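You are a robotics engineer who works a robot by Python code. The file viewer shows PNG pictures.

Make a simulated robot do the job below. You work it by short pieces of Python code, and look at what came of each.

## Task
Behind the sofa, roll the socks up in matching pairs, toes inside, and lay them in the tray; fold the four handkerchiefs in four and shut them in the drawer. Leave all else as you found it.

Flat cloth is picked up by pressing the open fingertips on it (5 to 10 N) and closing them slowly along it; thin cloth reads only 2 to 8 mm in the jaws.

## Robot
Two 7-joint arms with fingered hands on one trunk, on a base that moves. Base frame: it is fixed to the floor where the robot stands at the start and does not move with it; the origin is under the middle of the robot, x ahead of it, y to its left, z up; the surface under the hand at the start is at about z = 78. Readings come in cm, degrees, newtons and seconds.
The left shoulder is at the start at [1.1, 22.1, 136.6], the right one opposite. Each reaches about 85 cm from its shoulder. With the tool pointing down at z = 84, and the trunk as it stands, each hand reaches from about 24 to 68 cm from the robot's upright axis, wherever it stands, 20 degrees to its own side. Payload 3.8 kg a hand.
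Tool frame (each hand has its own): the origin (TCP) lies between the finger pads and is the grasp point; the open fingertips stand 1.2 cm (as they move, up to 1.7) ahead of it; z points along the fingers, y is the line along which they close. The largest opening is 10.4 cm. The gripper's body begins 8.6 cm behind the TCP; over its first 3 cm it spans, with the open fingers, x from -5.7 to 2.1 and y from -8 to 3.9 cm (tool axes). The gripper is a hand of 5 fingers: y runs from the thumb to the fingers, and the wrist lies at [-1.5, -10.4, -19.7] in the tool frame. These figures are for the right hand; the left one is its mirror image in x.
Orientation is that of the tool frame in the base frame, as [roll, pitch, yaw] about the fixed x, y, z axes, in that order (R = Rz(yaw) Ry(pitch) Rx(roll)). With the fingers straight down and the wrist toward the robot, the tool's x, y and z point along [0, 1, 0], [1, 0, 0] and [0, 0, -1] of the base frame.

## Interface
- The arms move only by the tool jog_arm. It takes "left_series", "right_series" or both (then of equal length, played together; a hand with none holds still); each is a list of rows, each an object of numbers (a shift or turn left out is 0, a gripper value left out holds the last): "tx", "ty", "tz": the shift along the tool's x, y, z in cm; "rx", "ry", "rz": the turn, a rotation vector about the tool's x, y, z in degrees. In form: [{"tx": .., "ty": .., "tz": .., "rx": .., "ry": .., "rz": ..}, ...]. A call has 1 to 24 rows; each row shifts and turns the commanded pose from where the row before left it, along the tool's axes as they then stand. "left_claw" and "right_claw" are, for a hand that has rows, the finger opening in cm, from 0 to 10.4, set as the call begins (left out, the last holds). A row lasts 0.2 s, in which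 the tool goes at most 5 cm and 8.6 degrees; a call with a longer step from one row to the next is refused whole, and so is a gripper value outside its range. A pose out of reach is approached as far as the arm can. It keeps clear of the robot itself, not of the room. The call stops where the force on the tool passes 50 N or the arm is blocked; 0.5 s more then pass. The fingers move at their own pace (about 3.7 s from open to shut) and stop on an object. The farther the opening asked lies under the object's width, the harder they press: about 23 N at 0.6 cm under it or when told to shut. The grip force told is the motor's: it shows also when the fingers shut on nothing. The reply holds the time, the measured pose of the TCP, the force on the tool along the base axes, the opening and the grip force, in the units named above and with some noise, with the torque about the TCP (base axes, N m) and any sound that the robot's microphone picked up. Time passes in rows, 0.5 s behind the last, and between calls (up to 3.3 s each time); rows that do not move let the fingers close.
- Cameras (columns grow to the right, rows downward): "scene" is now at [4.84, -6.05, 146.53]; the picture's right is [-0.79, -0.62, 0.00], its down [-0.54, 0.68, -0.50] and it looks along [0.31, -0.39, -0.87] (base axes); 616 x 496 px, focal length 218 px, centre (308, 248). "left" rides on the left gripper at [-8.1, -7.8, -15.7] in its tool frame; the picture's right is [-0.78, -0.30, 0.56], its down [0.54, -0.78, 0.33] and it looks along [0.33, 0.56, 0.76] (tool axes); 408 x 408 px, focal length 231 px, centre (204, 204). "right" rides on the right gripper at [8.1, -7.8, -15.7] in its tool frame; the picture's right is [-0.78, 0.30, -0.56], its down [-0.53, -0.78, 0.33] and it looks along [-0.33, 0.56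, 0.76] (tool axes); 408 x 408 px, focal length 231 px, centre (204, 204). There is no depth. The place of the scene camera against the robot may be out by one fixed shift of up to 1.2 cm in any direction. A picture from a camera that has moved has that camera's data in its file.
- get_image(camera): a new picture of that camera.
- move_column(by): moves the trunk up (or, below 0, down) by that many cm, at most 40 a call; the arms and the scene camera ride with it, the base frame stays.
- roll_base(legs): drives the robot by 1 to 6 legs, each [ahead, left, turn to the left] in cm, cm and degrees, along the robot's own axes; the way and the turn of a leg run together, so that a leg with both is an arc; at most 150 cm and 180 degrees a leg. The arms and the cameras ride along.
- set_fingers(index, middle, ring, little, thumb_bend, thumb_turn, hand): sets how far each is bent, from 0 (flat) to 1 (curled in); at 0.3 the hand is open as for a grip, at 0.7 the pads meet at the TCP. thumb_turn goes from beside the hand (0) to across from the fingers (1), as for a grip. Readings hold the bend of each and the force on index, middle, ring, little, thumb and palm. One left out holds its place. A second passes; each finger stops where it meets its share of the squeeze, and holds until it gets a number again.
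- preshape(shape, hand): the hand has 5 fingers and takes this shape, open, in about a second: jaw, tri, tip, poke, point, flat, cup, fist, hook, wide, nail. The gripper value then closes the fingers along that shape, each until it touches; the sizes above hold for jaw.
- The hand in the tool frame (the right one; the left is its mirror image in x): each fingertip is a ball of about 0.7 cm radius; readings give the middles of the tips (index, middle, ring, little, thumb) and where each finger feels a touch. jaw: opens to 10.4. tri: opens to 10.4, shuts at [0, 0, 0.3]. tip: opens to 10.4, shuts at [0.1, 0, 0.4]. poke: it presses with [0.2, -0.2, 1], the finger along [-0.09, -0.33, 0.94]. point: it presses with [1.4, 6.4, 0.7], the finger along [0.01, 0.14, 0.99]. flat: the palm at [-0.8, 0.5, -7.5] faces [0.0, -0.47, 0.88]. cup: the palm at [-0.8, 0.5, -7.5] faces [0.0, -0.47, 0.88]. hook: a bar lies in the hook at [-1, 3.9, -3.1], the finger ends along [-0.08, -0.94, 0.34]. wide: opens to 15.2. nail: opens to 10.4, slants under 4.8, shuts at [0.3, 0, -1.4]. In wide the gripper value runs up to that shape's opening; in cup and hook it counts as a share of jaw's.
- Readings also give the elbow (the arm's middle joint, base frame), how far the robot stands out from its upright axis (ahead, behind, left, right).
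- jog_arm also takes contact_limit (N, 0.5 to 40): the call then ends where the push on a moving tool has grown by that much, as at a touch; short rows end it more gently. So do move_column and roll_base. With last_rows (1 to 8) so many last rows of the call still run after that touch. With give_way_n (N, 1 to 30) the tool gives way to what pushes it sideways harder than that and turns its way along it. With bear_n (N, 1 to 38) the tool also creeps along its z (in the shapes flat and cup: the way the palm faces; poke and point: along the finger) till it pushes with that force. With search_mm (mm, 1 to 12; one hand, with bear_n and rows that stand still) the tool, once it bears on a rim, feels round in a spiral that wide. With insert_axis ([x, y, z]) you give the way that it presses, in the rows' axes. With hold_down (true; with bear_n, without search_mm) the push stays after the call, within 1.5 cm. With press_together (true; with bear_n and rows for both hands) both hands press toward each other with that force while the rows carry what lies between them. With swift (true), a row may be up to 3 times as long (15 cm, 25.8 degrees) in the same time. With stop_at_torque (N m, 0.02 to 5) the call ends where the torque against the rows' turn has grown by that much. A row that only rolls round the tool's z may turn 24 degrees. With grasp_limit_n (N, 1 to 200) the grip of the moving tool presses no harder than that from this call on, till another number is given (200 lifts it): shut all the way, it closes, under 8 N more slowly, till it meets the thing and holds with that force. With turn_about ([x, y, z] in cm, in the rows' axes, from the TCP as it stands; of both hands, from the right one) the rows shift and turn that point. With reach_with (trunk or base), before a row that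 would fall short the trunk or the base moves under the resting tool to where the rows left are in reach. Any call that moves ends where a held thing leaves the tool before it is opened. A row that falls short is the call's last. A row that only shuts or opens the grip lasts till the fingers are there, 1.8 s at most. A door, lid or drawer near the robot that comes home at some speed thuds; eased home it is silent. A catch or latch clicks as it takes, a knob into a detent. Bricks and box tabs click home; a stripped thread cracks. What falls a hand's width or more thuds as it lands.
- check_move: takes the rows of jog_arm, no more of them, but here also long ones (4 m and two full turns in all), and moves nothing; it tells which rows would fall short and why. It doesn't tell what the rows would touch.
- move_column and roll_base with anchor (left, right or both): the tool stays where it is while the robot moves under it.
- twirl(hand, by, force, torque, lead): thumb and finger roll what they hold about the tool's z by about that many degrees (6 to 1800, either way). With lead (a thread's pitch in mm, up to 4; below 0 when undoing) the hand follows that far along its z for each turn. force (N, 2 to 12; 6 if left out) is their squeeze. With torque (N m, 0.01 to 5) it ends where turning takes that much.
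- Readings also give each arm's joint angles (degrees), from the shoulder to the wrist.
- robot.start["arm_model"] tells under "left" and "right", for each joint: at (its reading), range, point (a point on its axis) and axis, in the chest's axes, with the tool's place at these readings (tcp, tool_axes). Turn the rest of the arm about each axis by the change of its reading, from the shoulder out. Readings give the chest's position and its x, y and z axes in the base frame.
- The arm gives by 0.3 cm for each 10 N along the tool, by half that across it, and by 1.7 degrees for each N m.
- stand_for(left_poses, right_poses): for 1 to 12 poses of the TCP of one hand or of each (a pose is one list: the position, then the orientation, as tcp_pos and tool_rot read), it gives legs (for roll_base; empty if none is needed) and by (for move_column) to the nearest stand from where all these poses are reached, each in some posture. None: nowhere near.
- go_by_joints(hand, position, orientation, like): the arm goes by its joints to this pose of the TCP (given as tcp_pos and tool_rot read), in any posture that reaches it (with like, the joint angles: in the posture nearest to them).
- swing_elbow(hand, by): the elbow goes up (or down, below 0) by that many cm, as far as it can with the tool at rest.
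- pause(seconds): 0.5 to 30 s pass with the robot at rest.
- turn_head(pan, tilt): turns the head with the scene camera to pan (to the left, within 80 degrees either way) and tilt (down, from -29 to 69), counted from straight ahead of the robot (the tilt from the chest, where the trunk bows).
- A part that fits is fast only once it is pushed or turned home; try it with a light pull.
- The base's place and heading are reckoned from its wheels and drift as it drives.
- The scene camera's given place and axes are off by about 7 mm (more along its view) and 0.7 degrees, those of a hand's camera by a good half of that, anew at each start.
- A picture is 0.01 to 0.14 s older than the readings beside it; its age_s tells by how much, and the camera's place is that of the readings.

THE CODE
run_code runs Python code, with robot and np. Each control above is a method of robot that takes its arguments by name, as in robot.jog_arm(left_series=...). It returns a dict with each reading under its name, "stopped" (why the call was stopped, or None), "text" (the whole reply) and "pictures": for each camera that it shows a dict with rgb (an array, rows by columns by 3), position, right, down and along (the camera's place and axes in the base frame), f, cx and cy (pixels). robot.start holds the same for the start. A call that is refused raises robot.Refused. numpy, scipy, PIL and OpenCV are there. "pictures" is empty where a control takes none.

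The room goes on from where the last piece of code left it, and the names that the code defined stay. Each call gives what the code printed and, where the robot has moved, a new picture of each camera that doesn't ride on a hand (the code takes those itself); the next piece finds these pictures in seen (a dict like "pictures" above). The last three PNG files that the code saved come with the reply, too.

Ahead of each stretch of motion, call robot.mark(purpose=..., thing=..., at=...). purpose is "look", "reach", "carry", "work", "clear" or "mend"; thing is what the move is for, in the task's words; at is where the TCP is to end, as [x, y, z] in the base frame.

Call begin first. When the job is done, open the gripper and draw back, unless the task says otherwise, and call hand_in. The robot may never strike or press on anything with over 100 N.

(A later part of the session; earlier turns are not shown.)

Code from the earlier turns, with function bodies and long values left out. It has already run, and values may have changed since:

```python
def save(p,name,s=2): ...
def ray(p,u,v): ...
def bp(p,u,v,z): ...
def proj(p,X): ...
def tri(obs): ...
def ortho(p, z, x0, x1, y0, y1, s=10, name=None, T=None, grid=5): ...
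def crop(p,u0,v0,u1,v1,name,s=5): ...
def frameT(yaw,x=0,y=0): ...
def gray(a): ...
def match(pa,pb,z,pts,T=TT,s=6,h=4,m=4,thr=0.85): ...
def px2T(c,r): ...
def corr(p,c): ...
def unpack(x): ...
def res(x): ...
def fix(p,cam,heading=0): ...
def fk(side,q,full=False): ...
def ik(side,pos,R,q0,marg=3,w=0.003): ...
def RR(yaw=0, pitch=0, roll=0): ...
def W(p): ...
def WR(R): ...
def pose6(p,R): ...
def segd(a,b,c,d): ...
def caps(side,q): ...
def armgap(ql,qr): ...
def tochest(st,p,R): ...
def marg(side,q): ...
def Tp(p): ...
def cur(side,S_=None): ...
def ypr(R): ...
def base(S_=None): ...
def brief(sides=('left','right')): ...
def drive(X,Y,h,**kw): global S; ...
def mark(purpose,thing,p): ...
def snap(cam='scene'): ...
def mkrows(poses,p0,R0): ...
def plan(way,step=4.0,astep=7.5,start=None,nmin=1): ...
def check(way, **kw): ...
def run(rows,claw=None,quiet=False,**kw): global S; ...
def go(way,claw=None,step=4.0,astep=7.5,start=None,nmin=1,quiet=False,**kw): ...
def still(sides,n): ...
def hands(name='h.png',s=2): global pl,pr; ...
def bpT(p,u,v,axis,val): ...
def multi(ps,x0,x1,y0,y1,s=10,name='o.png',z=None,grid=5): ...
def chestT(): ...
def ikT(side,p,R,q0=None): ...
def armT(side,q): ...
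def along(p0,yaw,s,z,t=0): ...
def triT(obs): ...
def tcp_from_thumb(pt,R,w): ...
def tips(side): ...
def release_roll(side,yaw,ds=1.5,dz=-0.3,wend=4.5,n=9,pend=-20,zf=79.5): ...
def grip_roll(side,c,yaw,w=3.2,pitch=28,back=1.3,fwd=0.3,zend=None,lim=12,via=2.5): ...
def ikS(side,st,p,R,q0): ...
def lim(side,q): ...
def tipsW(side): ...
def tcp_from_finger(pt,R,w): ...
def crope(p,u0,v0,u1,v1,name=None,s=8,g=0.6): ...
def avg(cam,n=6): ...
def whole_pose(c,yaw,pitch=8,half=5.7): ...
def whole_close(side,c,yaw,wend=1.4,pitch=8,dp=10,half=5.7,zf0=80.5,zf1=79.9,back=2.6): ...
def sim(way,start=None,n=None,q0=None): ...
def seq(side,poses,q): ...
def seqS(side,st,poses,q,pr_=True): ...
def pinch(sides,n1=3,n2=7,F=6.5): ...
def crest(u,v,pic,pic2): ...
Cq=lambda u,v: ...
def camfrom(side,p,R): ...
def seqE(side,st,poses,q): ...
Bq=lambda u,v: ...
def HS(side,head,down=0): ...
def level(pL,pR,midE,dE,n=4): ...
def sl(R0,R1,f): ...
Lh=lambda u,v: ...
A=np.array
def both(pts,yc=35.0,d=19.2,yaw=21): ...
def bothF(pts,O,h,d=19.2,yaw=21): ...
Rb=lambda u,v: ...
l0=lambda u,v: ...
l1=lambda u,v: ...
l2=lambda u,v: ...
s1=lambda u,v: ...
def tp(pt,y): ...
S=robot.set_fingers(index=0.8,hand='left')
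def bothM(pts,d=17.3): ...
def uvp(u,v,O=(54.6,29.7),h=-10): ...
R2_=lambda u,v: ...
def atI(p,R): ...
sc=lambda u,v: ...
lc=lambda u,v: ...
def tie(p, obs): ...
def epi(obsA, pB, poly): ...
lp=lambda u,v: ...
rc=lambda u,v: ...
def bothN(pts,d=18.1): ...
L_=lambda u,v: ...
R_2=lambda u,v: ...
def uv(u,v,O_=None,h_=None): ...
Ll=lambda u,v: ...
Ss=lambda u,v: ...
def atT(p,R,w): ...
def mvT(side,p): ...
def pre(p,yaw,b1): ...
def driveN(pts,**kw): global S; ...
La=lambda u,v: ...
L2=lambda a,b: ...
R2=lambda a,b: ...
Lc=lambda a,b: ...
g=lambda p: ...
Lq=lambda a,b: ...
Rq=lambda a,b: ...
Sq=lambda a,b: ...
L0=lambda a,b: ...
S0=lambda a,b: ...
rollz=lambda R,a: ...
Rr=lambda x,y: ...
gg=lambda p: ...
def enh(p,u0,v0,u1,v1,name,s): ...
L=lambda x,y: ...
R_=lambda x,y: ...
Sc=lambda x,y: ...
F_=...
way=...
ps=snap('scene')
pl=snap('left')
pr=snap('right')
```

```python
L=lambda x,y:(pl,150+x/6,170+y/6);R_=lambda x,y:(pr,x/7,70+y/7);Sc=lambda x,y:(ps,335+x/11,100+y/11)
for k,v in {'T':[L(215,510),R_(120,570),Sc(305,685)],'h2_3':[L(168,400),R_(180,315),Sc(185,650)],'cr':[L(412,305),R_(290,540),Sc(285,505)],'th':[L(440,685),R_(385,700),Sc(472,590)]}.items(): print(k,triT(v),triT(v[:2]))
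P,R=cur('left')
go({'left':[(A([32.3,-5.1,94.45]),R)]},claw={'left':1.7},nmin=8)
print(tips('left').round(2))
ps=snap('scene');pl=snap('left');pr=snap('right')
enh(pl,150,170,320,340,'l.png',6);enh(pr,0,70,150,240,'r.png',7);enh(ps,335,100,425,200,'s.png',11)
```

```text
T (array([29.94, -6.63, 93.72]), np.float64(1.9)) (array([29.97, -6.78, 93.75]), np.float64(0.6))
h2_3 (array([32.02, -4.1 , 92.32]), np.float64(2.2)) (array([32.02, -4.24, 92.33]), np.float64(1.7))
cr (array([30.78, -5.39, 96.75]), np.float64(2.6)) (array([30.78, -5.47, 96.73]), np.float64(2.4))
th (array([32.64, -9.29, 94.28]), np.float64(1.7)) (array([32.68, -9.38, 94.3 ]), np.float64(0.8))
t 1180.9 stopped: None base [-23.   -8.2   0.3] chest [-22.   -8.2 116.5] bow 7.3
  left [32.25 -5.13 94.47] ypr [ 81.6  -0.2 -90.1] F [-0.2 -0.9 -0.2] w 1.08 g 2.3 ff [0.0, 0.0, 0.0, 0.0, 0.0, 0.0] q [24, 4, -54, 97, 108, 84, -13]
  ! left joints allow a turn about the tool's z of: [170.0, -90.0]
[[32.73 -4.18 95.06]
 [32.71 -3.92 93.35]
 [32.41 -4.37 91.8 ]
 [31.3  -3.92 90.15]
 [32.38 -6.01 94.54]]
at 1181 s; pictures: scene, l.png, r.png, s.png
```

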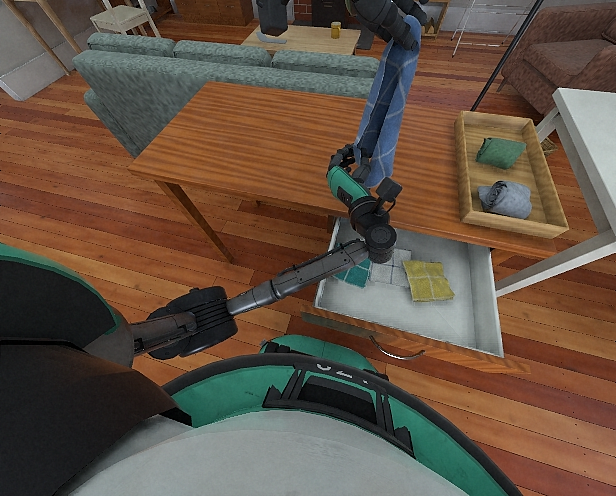

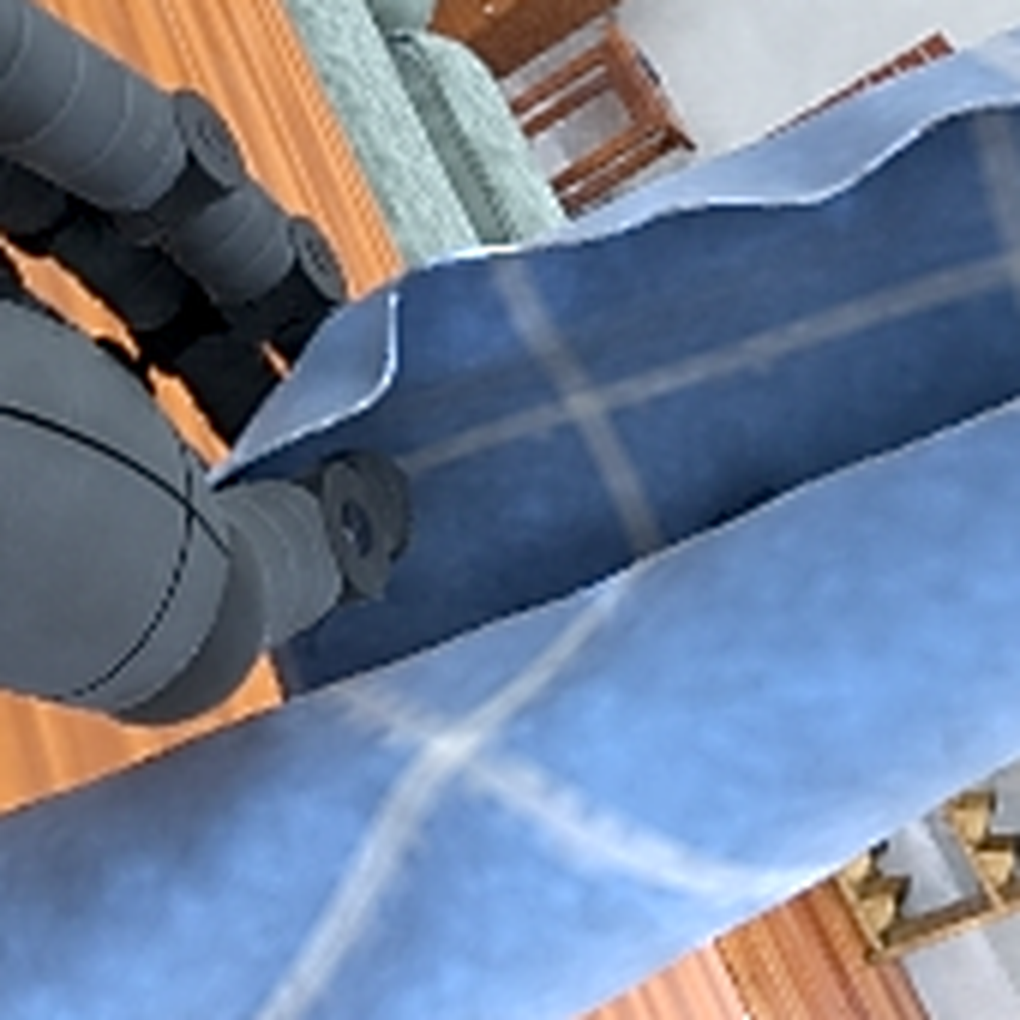

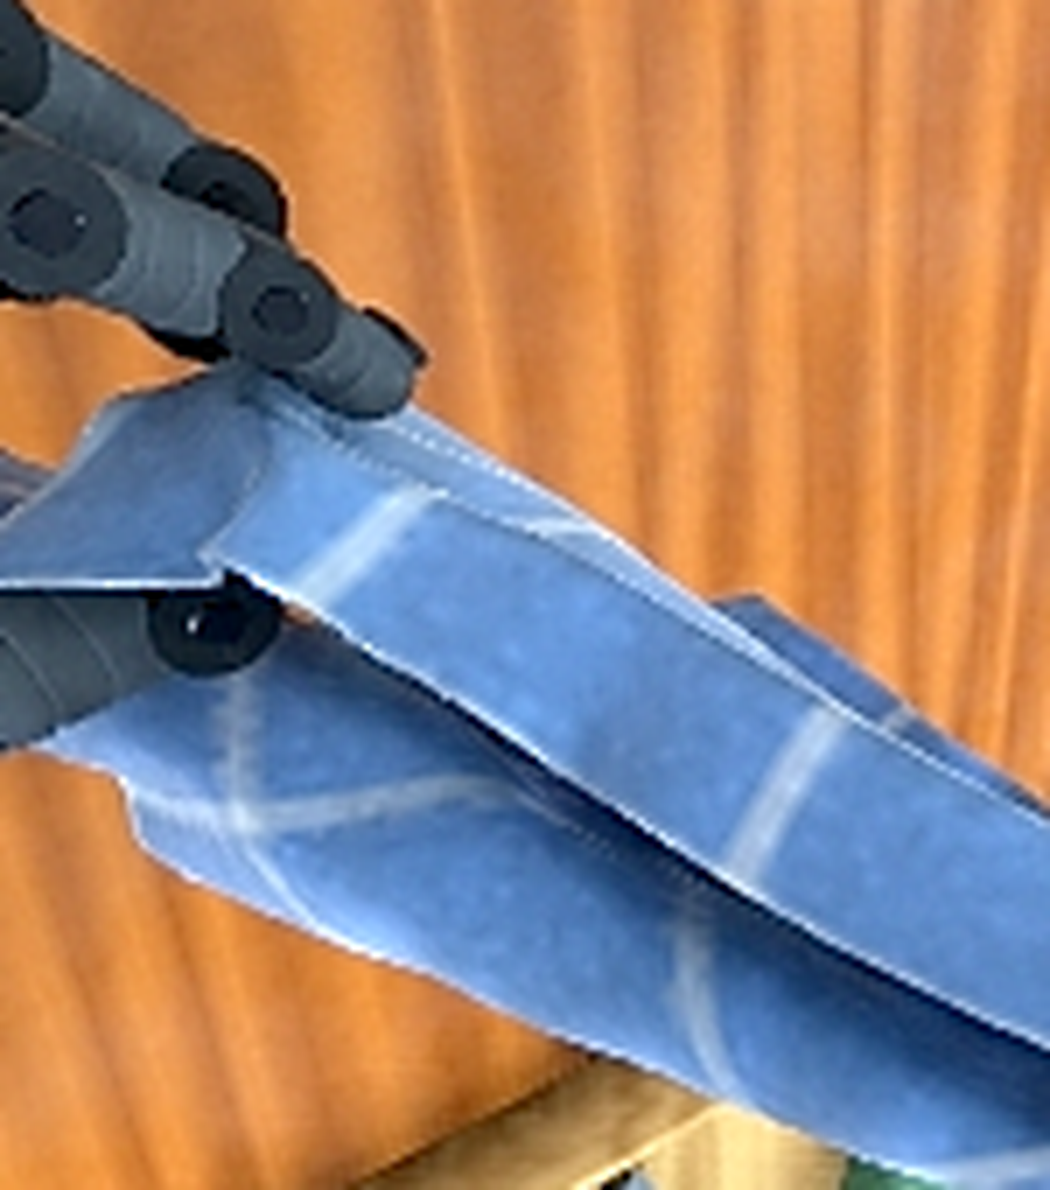

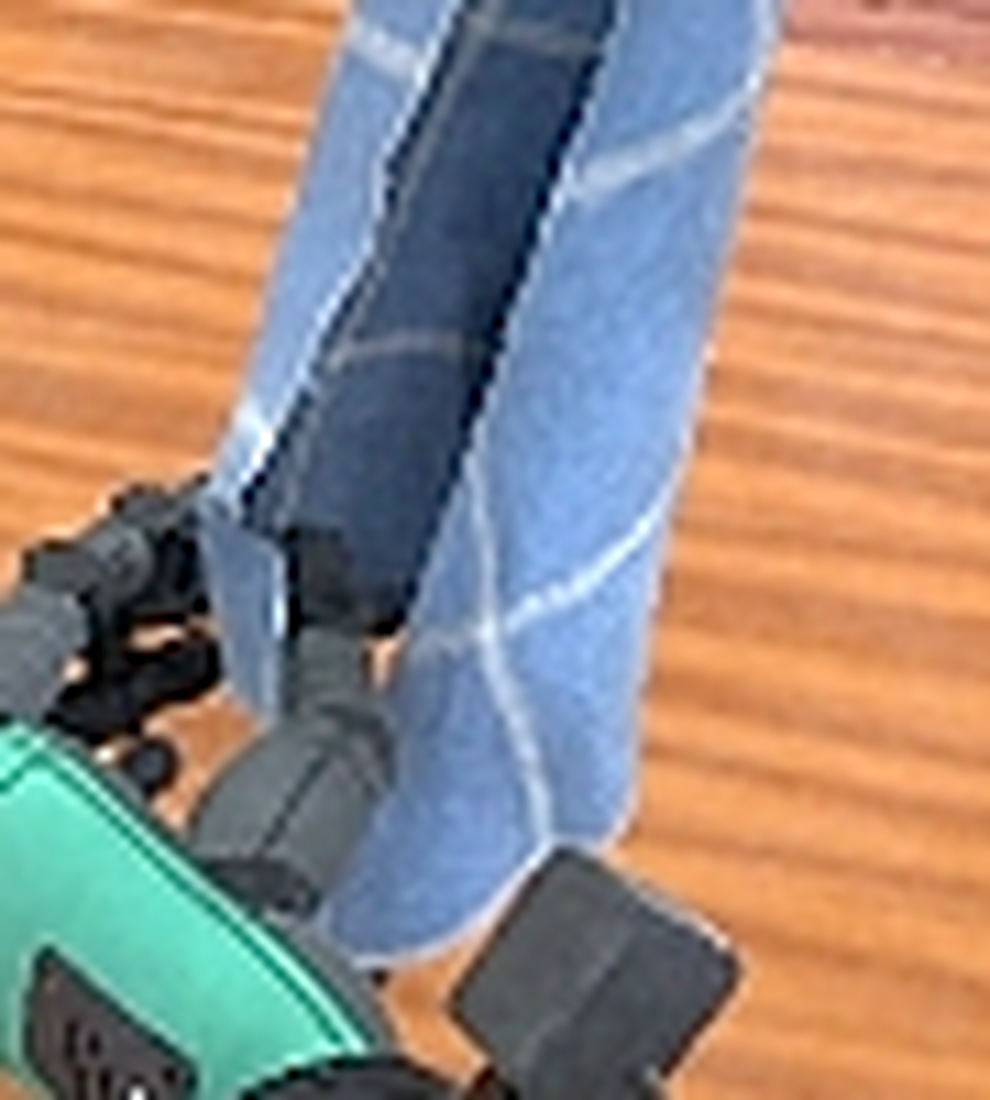

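```python
L=lambda x,y:(pl,150+x/6,170+y/6);R_=lambda x,y:(pr,x/7,70+y/7);Sc=lambda x,y:(ps,335+x/11,100+y/11)
for k,v in {'T':[L(212,485),Sc(272,715)],'cr':[L(385,390),R_(222,582),Sc(278,550)],'h19':[L(400,280),R_(198,553),Sc(238,505)],'h18':[L(505,250),R_(300,610),Sc(270,445)],'h2':[R_(110,403),Sc(222,650)]}.items(): print(k,triT(v),triT(v[:2]))
print(S['left_fingertips'])
```

```text
T (array([28.37, -6.03, 94.48]), np.float64(5.1)) (array([28.37, -6.03, 94.48]), np.float64(5.1))
cr (array([29.91, -5.62, 96.52]), np.float64(2.5)) (array([29.93, -5.79, 96.51]), np.float64(0.5))
h19 (array([29.4 , -4.75, 97.52]), np.float64(3.2)) (array([29.37, -4.93, 97.44]), np.float64(0.9))
h18 (array([29.72, -5.05, 98.66]), np.float64(2.2)) (array([29.73, -5.2 , 98.63]), np.float64(0.4))
h2 (array([30.33, -4.62, 93.74]), np.float64(0.5)) (array([30.33, -4.62, 93.74]), np.float64(0.5))
[[-0.59, 1.01, 0.34], [1.12, 1.27, 0.28], [2.67, 0.78, 0.05], [4.31, 1.07, -1.12], [-0.07, -0.85, 0.26]]
at 1181 s; pictures: none, as the robot has not moved
```

```python
P,R=cur('left')
go({'left':[(P+A([-1.9,0.15,0.35]),R)]},claw={'left':1.6},nmin=3)
print(tips('left').round(2))
ps=snap('scene');pl=snap('left');pr=snap('right')
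enh(pl,150,170,320,340,'l.png',6);enh(pr,0,70,150,240,'r.png',7);enh(ps,335,100,425,200,'s.png',11)
```

```text
t 1182.2 stopped: None base [-23.   -8.2   0.3] chest [-22.   -8.2 116.5] bow 7.3
  left [30.36 -4.96 94.86] ypr [ 81.6  -0.2 -90. ] F [-0.4 -0.7 -0.3] w 1.55 g 0.1 ff [0.0, 0.1, 0.1, 0.1, 0.0, 0.1] q [23, 6, -55, 100, 108, 86, -14]
  ! left joints allow a turn about the tool's z of: [170.0, -80.0]
[[31.01 -3.56 95.49]
 [30.89 -3.51 93.73]
 [30.59 -3.46 92.1 ]
 [29.46 -3.05 90.52]
 [30.39 -6.56 94.87]]
at 1182 s; pictures: scene, l.png, r.png, s.png
```

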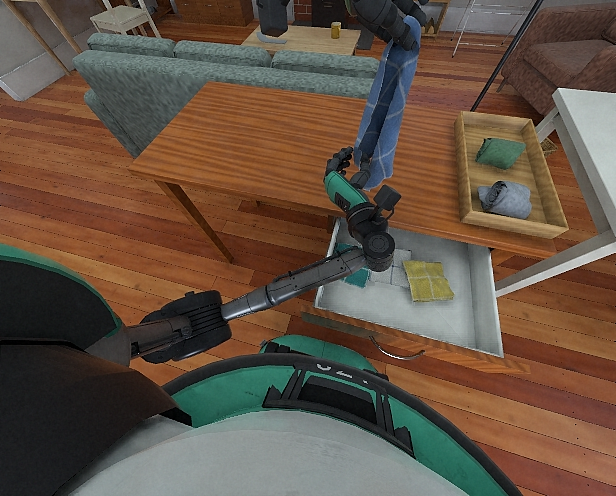

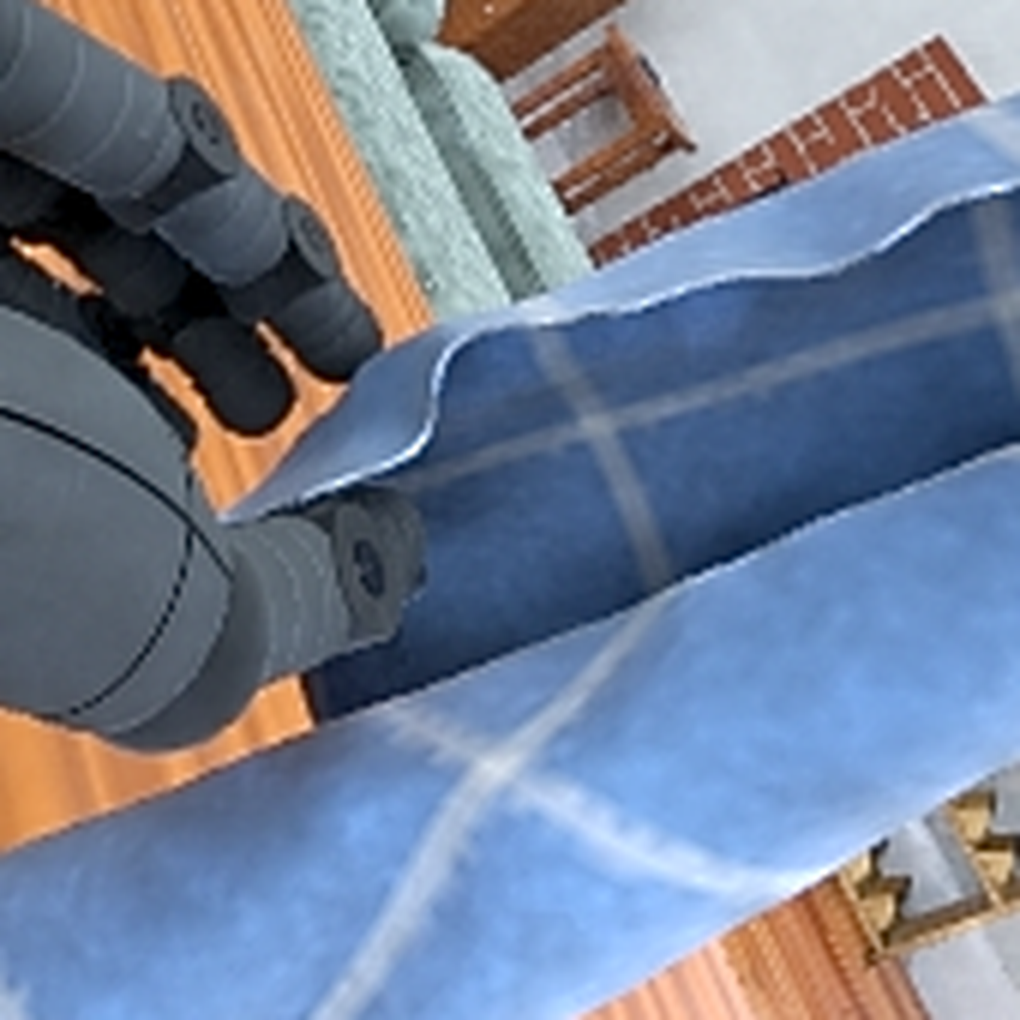

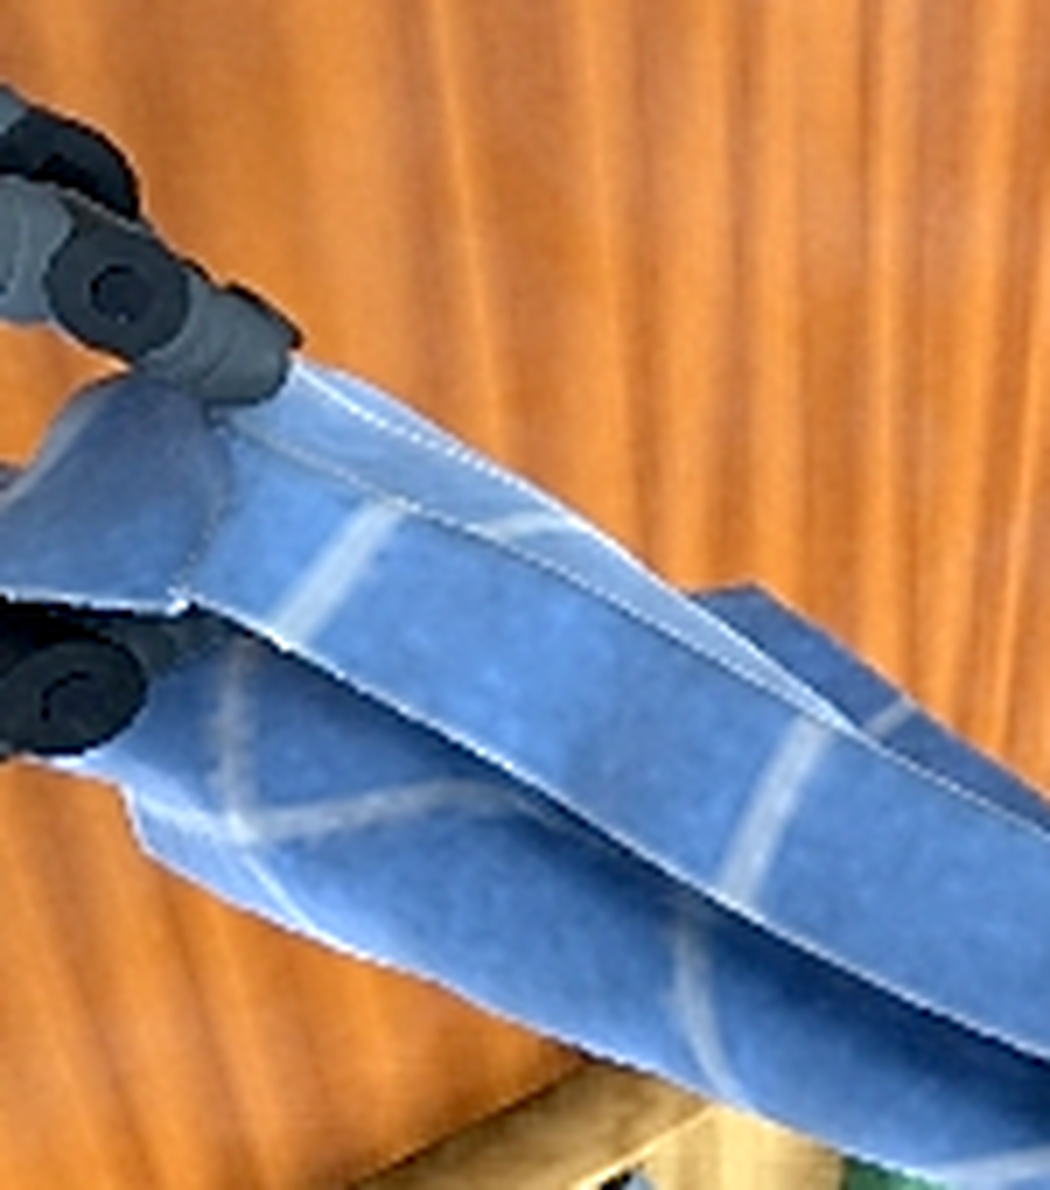

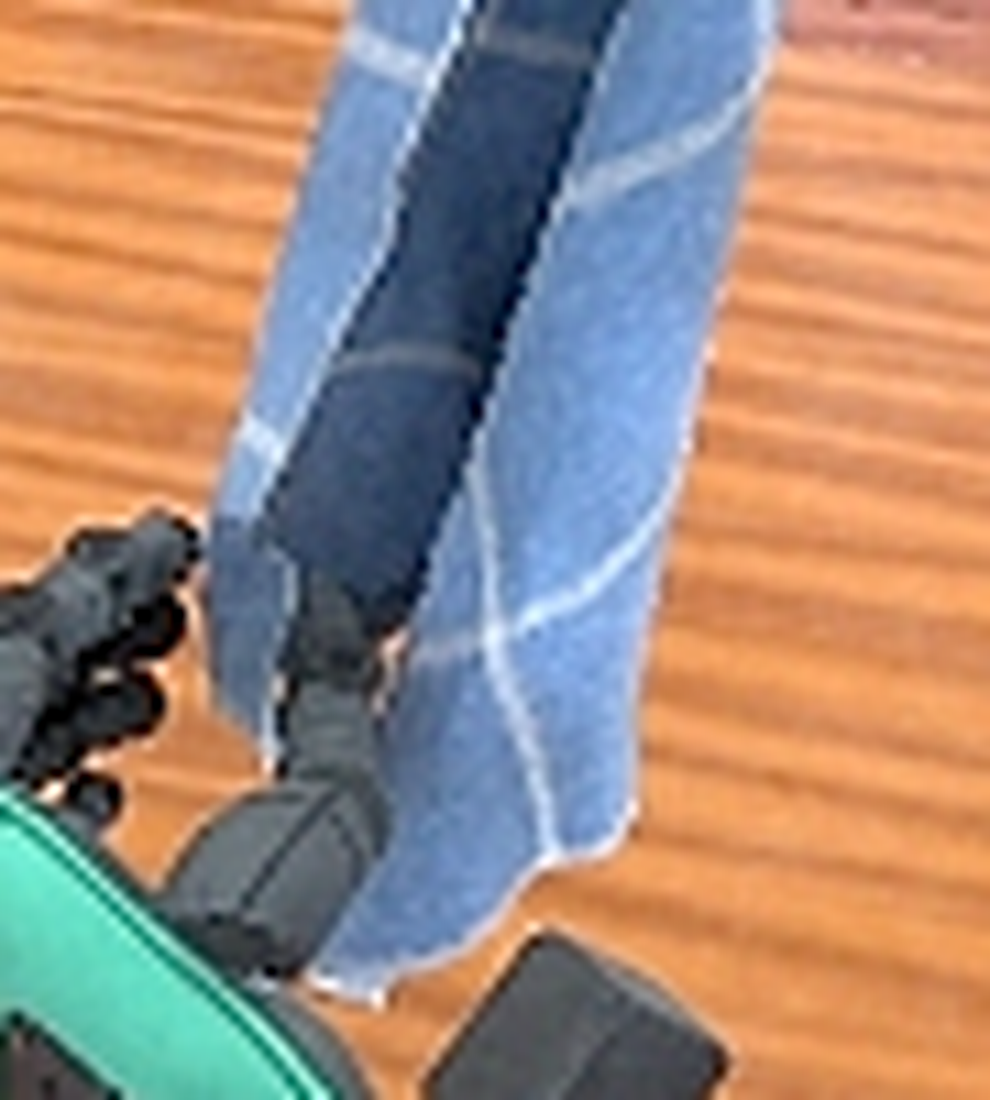

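```python
P,R=cur('left')
go({'left':[(P+A([-0.45,0.0,0.1]),R)]},nmin=1,quiet=True,grasp_limit_n=13)
run(still(['left'],4),claw={'left':0})
print(S['left_fingertips'])
ps=snap('scene');pl=snap('left');pr=snap('right')
enh(pl,150,170,320,340,'l.png',6);enh(ps,335,100,425,200,'s.png',11)
pL,RL=cur('left');pR,R0=cur('right');print(np.linalg.norm(pL-pR))
a0=(A([30.5,-2.5,95.6]),A([33.3,-9.5,112.0]));Ra=(HS('left',-108,4),RR(34,-8,-30));print(np.linalg.norm(a0[0]-a0[1]))
lv=level(*a0,[27,-6,106],19.0,3);RLe=RR(-18,4,-8);RRe=RR(20,4,6)
w1={'left':[(a0[0],Ra[0])],'right':[(a0[1],Ra[1])]}
wl={'left':[(a,sl(Ra[0],RLe,(i+1)/3)) for i,(a,b) in enumerate(lv)],'right':[(b,sl(Ra[1],RRe,(i+1)/3)) for i,(a,b) in enumerate(lv)]}
Q=sim({s:w1[s]+wl[s] for s in wl},n=3)
```

```text
t 1184.9 stopped: None base [-23.   -8.2   0.3] chest [-22.   -8.2 116.5] bow 7.3
  left [29.93 -4.95 94.98] ypr [ 81.6  -0.2 -90.1] F [-0.2 -0.8 -0.3] w 0.0 g 12.7 ff [0.1, 0.0, 0.1, 0.0, 0.0, 0.1] q [22, 6, -55, 101, 107, 87, -14]
  ! left joints allow a turn about the tool's z of: [170.0, -80.0]
[[-0.3, 0.45, 0.46], [1.07, 0.46, 0.46], [2.75, 0.02, 0.01], [4.31, 0.19, -1.25], [0.11, -0.72, 0.35]]
18.00685702725492
18.049930747789592
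 0 l [30. -5. 95.] e0.0 35j6 [ 21  12 -55 107 111  80 -14] r [ 34.  -9. 112.] e0.0 17j6 [ 123    0 -101   74   69  -98   19] gap 13.8
 3 l [30. -5. 95.] e0.0 27j4 [ 22  30 -53 117 126  58 -13] r [ 34.  -9. 112.] e0.0 20j6 [122   4 -99  77  70 -95  21] gap 13.1
 6 l [30. -4. 95.] e0.0 27j4 [ 26  45 -51 117 136  31  -6] r [ 34.  -9. 112.] e0.0 23j6 [122   9 -97  80  70 -92  22] gap 12.4
 9 l [30. -4. 95.] e0.0 26j5 [ 29  49 -45 107 138  -4  -1] r [ 33.  -9. 112.] e0.0 26j6 [121  13 -94  84  71 -89  23] gap 14.0
12 l [30. -3. 96.] e0.0 22j5 [ 40  45 -45  89 142 -38  -3] r [ 33.  -9. 112.] e0.0 29j6 [120  18 -92  87  72 -86  24] gap 14.1
15 l [30. -0. 97.] e0.0 38j5 [ 52  55 -53  97 126 -39  10] r [ 32. -12. 111.] e0.0 33j6 [118  27 -89  96  74 -82  31] gap 13.9
18 l [ 29.   2. 100.] e0.0 36j4 [ 67  63 -60 108 101 -43  30] r [ 30. -14. 110.] e0.0 37j6 [114  37 -87 105  75 -78  39] gap 13.9
21 l [ 28.   3. 104.] e0.0 28j4 [ 79  62 -62 116  80 -60  43] r [ 28. -15. 108.] e0.0 31j4 [110  47 -86 113  75 -72  47] gap 10.5
23 l [ 27.   4. 106.] e0.0 24j4 [ 87  57 -64 120  71 -73  46] r [ 27. -16. 106.] e0.0 26j4 [107  52 -85 118  73 -66  53] gap 8.2
at 1186 s; pictures: scene, l.png, s.png
```

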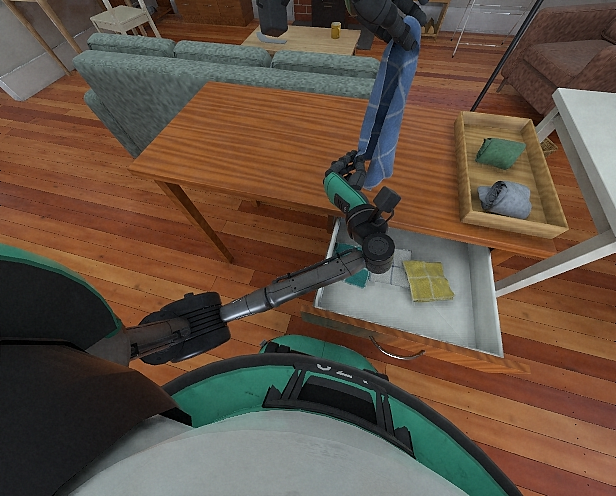

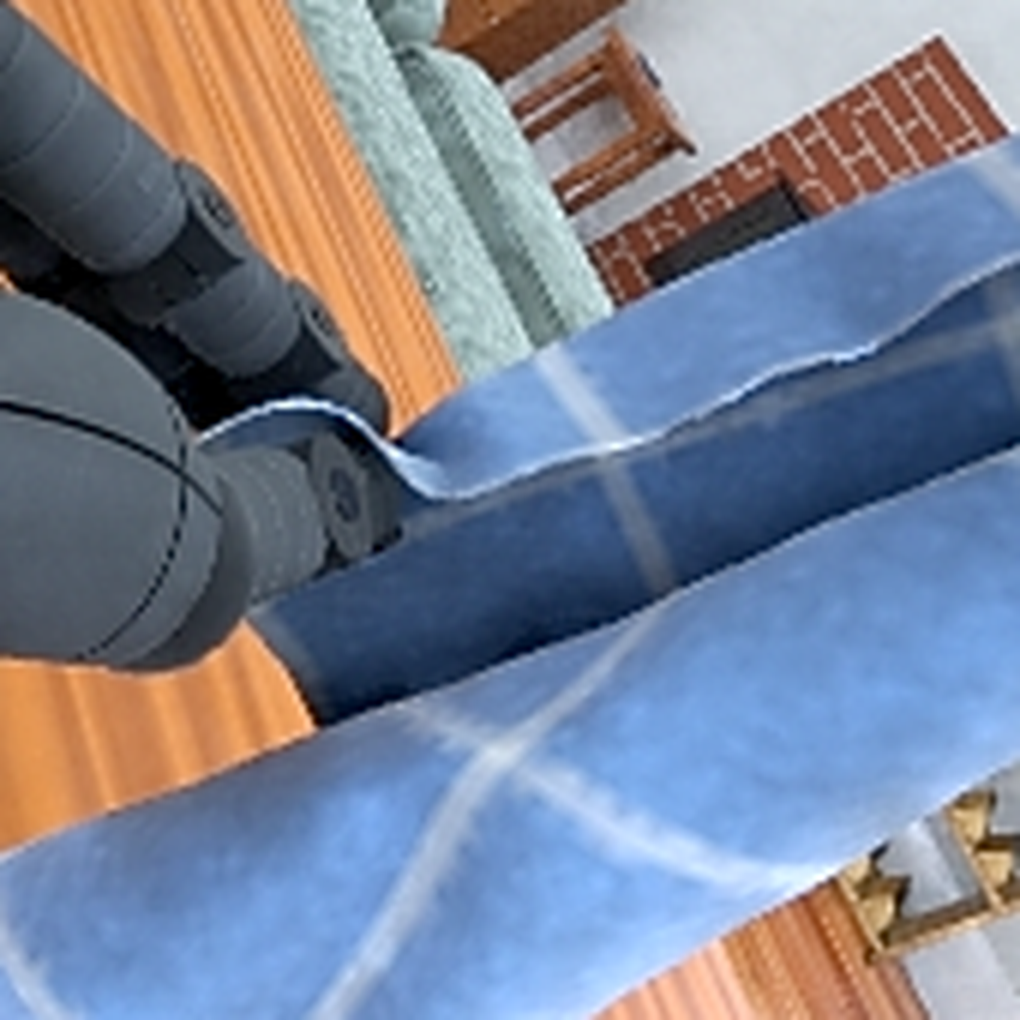

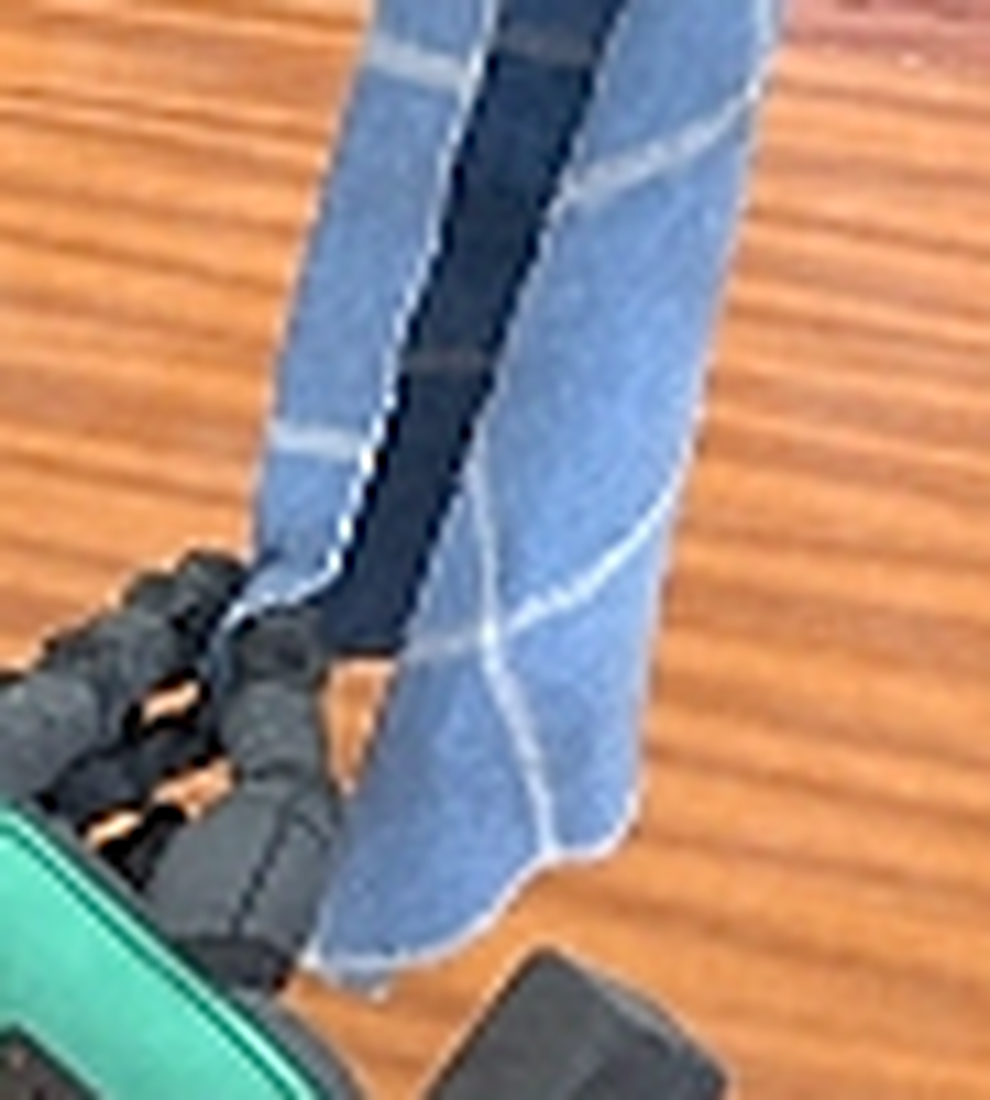

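```python
mark('work','blue handkerchief (first fold)',wl['left'][-1][0])
go(w1,step=2,astep=8)
r=plan(wl);t_=robot.check_move(left_series=r['left'],right_series=r['right'])['text'];print(t_[:100])
if t_.startswith('every row') and S['left_joint angles'][5]<-10:
    go(wl,step=2,astep=7)
    print(S['right_fingertips'][4],S['left_fingertips'][4])
ps=snap('scene');hands();enh(ps,280,30,480,240,'s.png',5)
```

```text
t 1188.6 stopped: None base [-23.   -8.2   0.3] chest [-22.   -8.2 116.6] bow 7.3
  left [30.51 -2.5  95.57] ypr [-18.   -0.1 -86.4] F [-1.2 -1.4  1. ] w 0.0 g 13.4 ff [0.0, 0.1, 0.1, 0.1, 0.0, 0.0] q [41, 42, -43, 85, 139, -45, -1]
  right [ 33.22  -9.52 112.02] ypr [ 33.8  -7.9 -30.3] F [0.4 0.3 0.2] w 0.0 g 13.0 ff [0.0, 0.0, 0.1, 0.1, 0.0, 0.0] q [119, 18, -91, 88, 72, -86, 24]
  ! left joints allow a turn about the tool's z of: [80.0, -130.0]
  ! right joints allow a turn about the tool's z of: [110.0, -90.0]
every row is in reach
left fingertips at the last pose, as now bent (base frame): [[26.9, -6.4, 105.
t 1192.3 stopped: None base [-23.   -8.2   0.3] chest [-22.1  -8.2 116.6] bow 7.2
  left [ 26.95   3.46 106.09] ypr [-18.2   4.1  -7.5] F [-0.6 -0.2 -0.1] w 0.0 g 13.2 ff [0.0, 0.0, 0.0, 0.1, 0.0, 0.0] q [88, 57, -64, 120, 71, -73, 46]
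  right [ 26.93 -15.46 106.02] ypr [20.1  3.8  5.8] F [-0.3  0.1  0. ] w 0.0 g 13.1 ff [0.0, 0.0, 0.0, 0.0, 0.0, 0.0] q [106, 52, -84, 118, 73, -67, 53]
  ! left joints allow a turn about the tool's z of: [190.0, -160.0]
  ! right joints allow a turn about the tool's z of: [160.0, -190.0]
[0.01, -0.55, 0.29] [-0.3, -0.41, 0.32]
at 1193 s; pictures: scene, h.png, s.png
```

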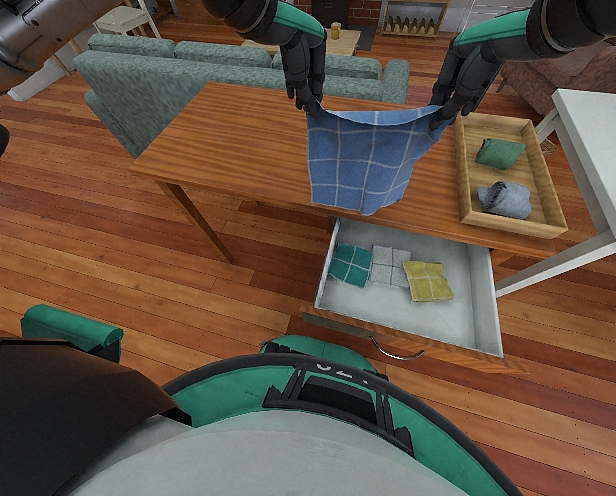

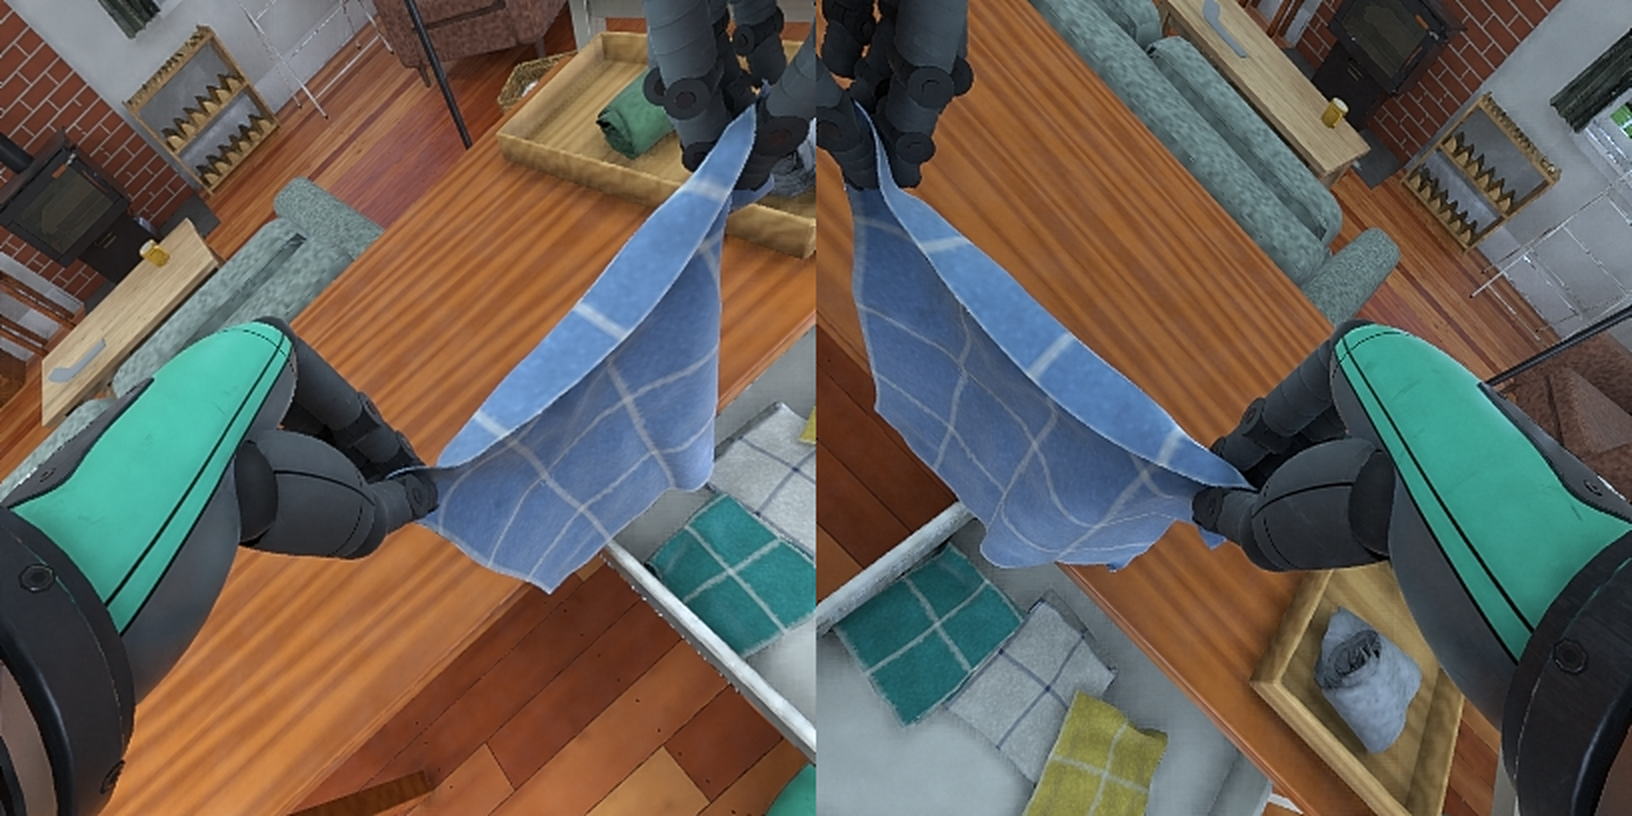

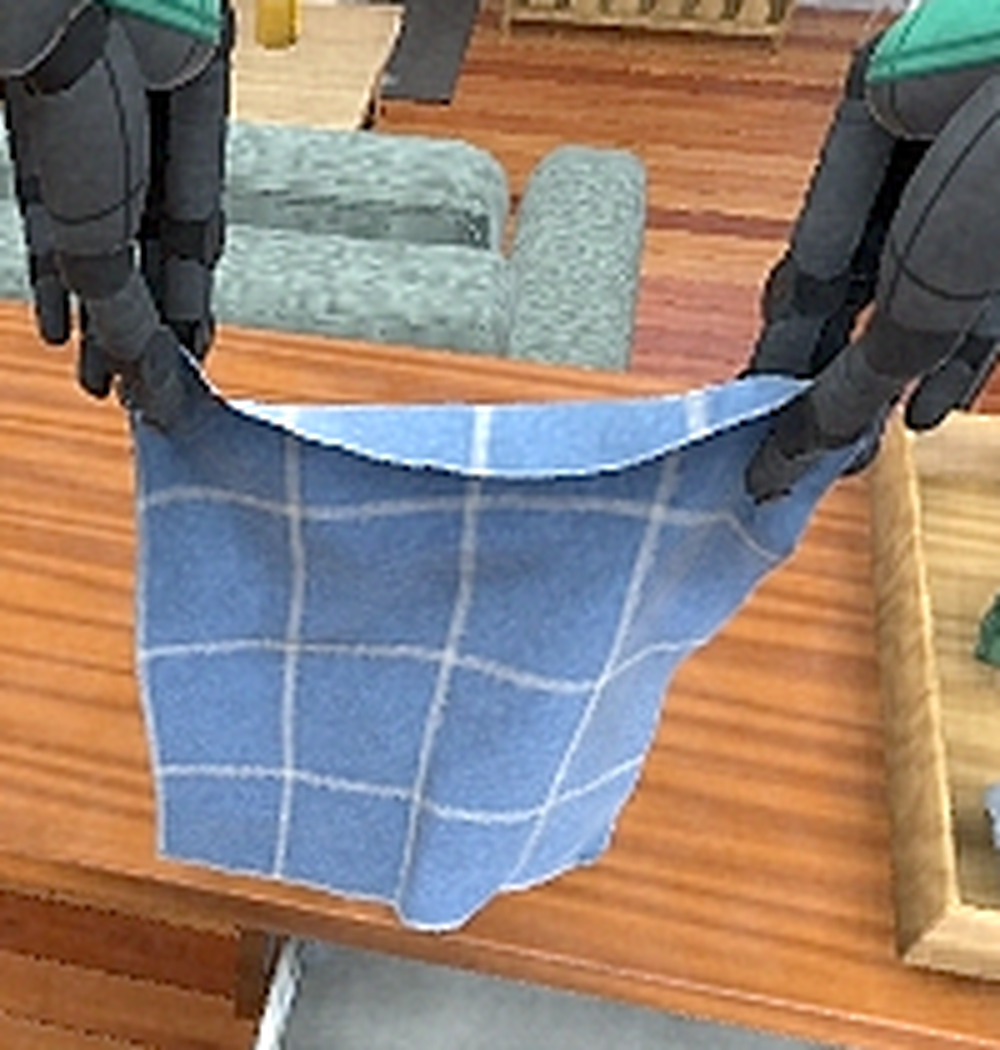

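```python
w=bothN([(24.8,-6,103.5,103.5,0,(-17,-5,-16),(18,-5,17)),(23.8,-6,98.0,97.7,0,(-16,-14,-24),(17,-14,27))],d=18.8)
Q=sim(w,n=1)
go(w,step=1.6,astep=5)
print(S['right_fingertips'][4],S['left_fingertips'][4])
ps=snap('scene');hands();enh(ps,280,70,480,270,'s.png',5)
```

```text
0 l [ 26.   3. 105.] e0.0 25j4 [ 86  58 -64 119  76 -74  47] r [ 26. -15. 105.] e0.0 26j4 [104  54 -84 118  79 -66  53] gap 9.5
 1 l [ 25.   3. 104.] e0.0 26j4 [ 84  59 -64 118  80 -73  47] r [ 25. -15. 104.] e0.0 27j4 [102  55 -84 117  83 -65  53] gap 11.2
 2 l [ 24.   3. 101.] e0.0 28j4 [ 82  59 -65 116  83 -72  47] r [ 24. -15. 101.] e0.0 29j4 [ 98  56 -84 115  87 -62  53] gap 12.8
 3 l [24.  3. 98.] e0.0 30j4 [ 78  59 -66 114  85 -69  47] r [ 24. -15.  98.] e0.0 31j4 [ 94  56 -86 113  90 -59  52] gap 14.6
 3 l [24.  3. 98.] e0.0 30j4 [ 78  59 -66 114  85 -69  47] r [ 24. -15.  98.] e0.0 31j4 [ 94  56 -86 113  90 -59  52] gap 14.6
t 1194.9 stopped: None base [-23.   -8.2   0.3] chest [-22.   -8.2 116.5] bow 7.3
  left [23.71  3.31 97.94] ypr [-16.1 -13.8 -24.1] F [-0.7 -0.6  0.6] w 0.0 g 13.0 ff [0.0, 0.0, 0.1, 0.0, 0.1, 0.1] q [77, 59, -65, 114, 85, -70, 47]
  right [ 23.82 -15.44  97.67] ypr [ 16.9 -14.   27.2] F [ 0.   0.  -0.1] w 0.0 g 13.2 ff [0.0, 0.0, 0.1, 0.1, 0.0, 0.0] q [95, 56, -86, 113, 90, -59, 52]
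  ! left joints allow a turn about the tool's z of: [140.0, -160.0]
  ! right joints allow a turn about the tool's z of: [160.0, -140.0]
[0.01, -0.55, 0.29] [-0.39, -0.45, 0.31]
at 1197 s; pictures: scene, h.png, s.png
```

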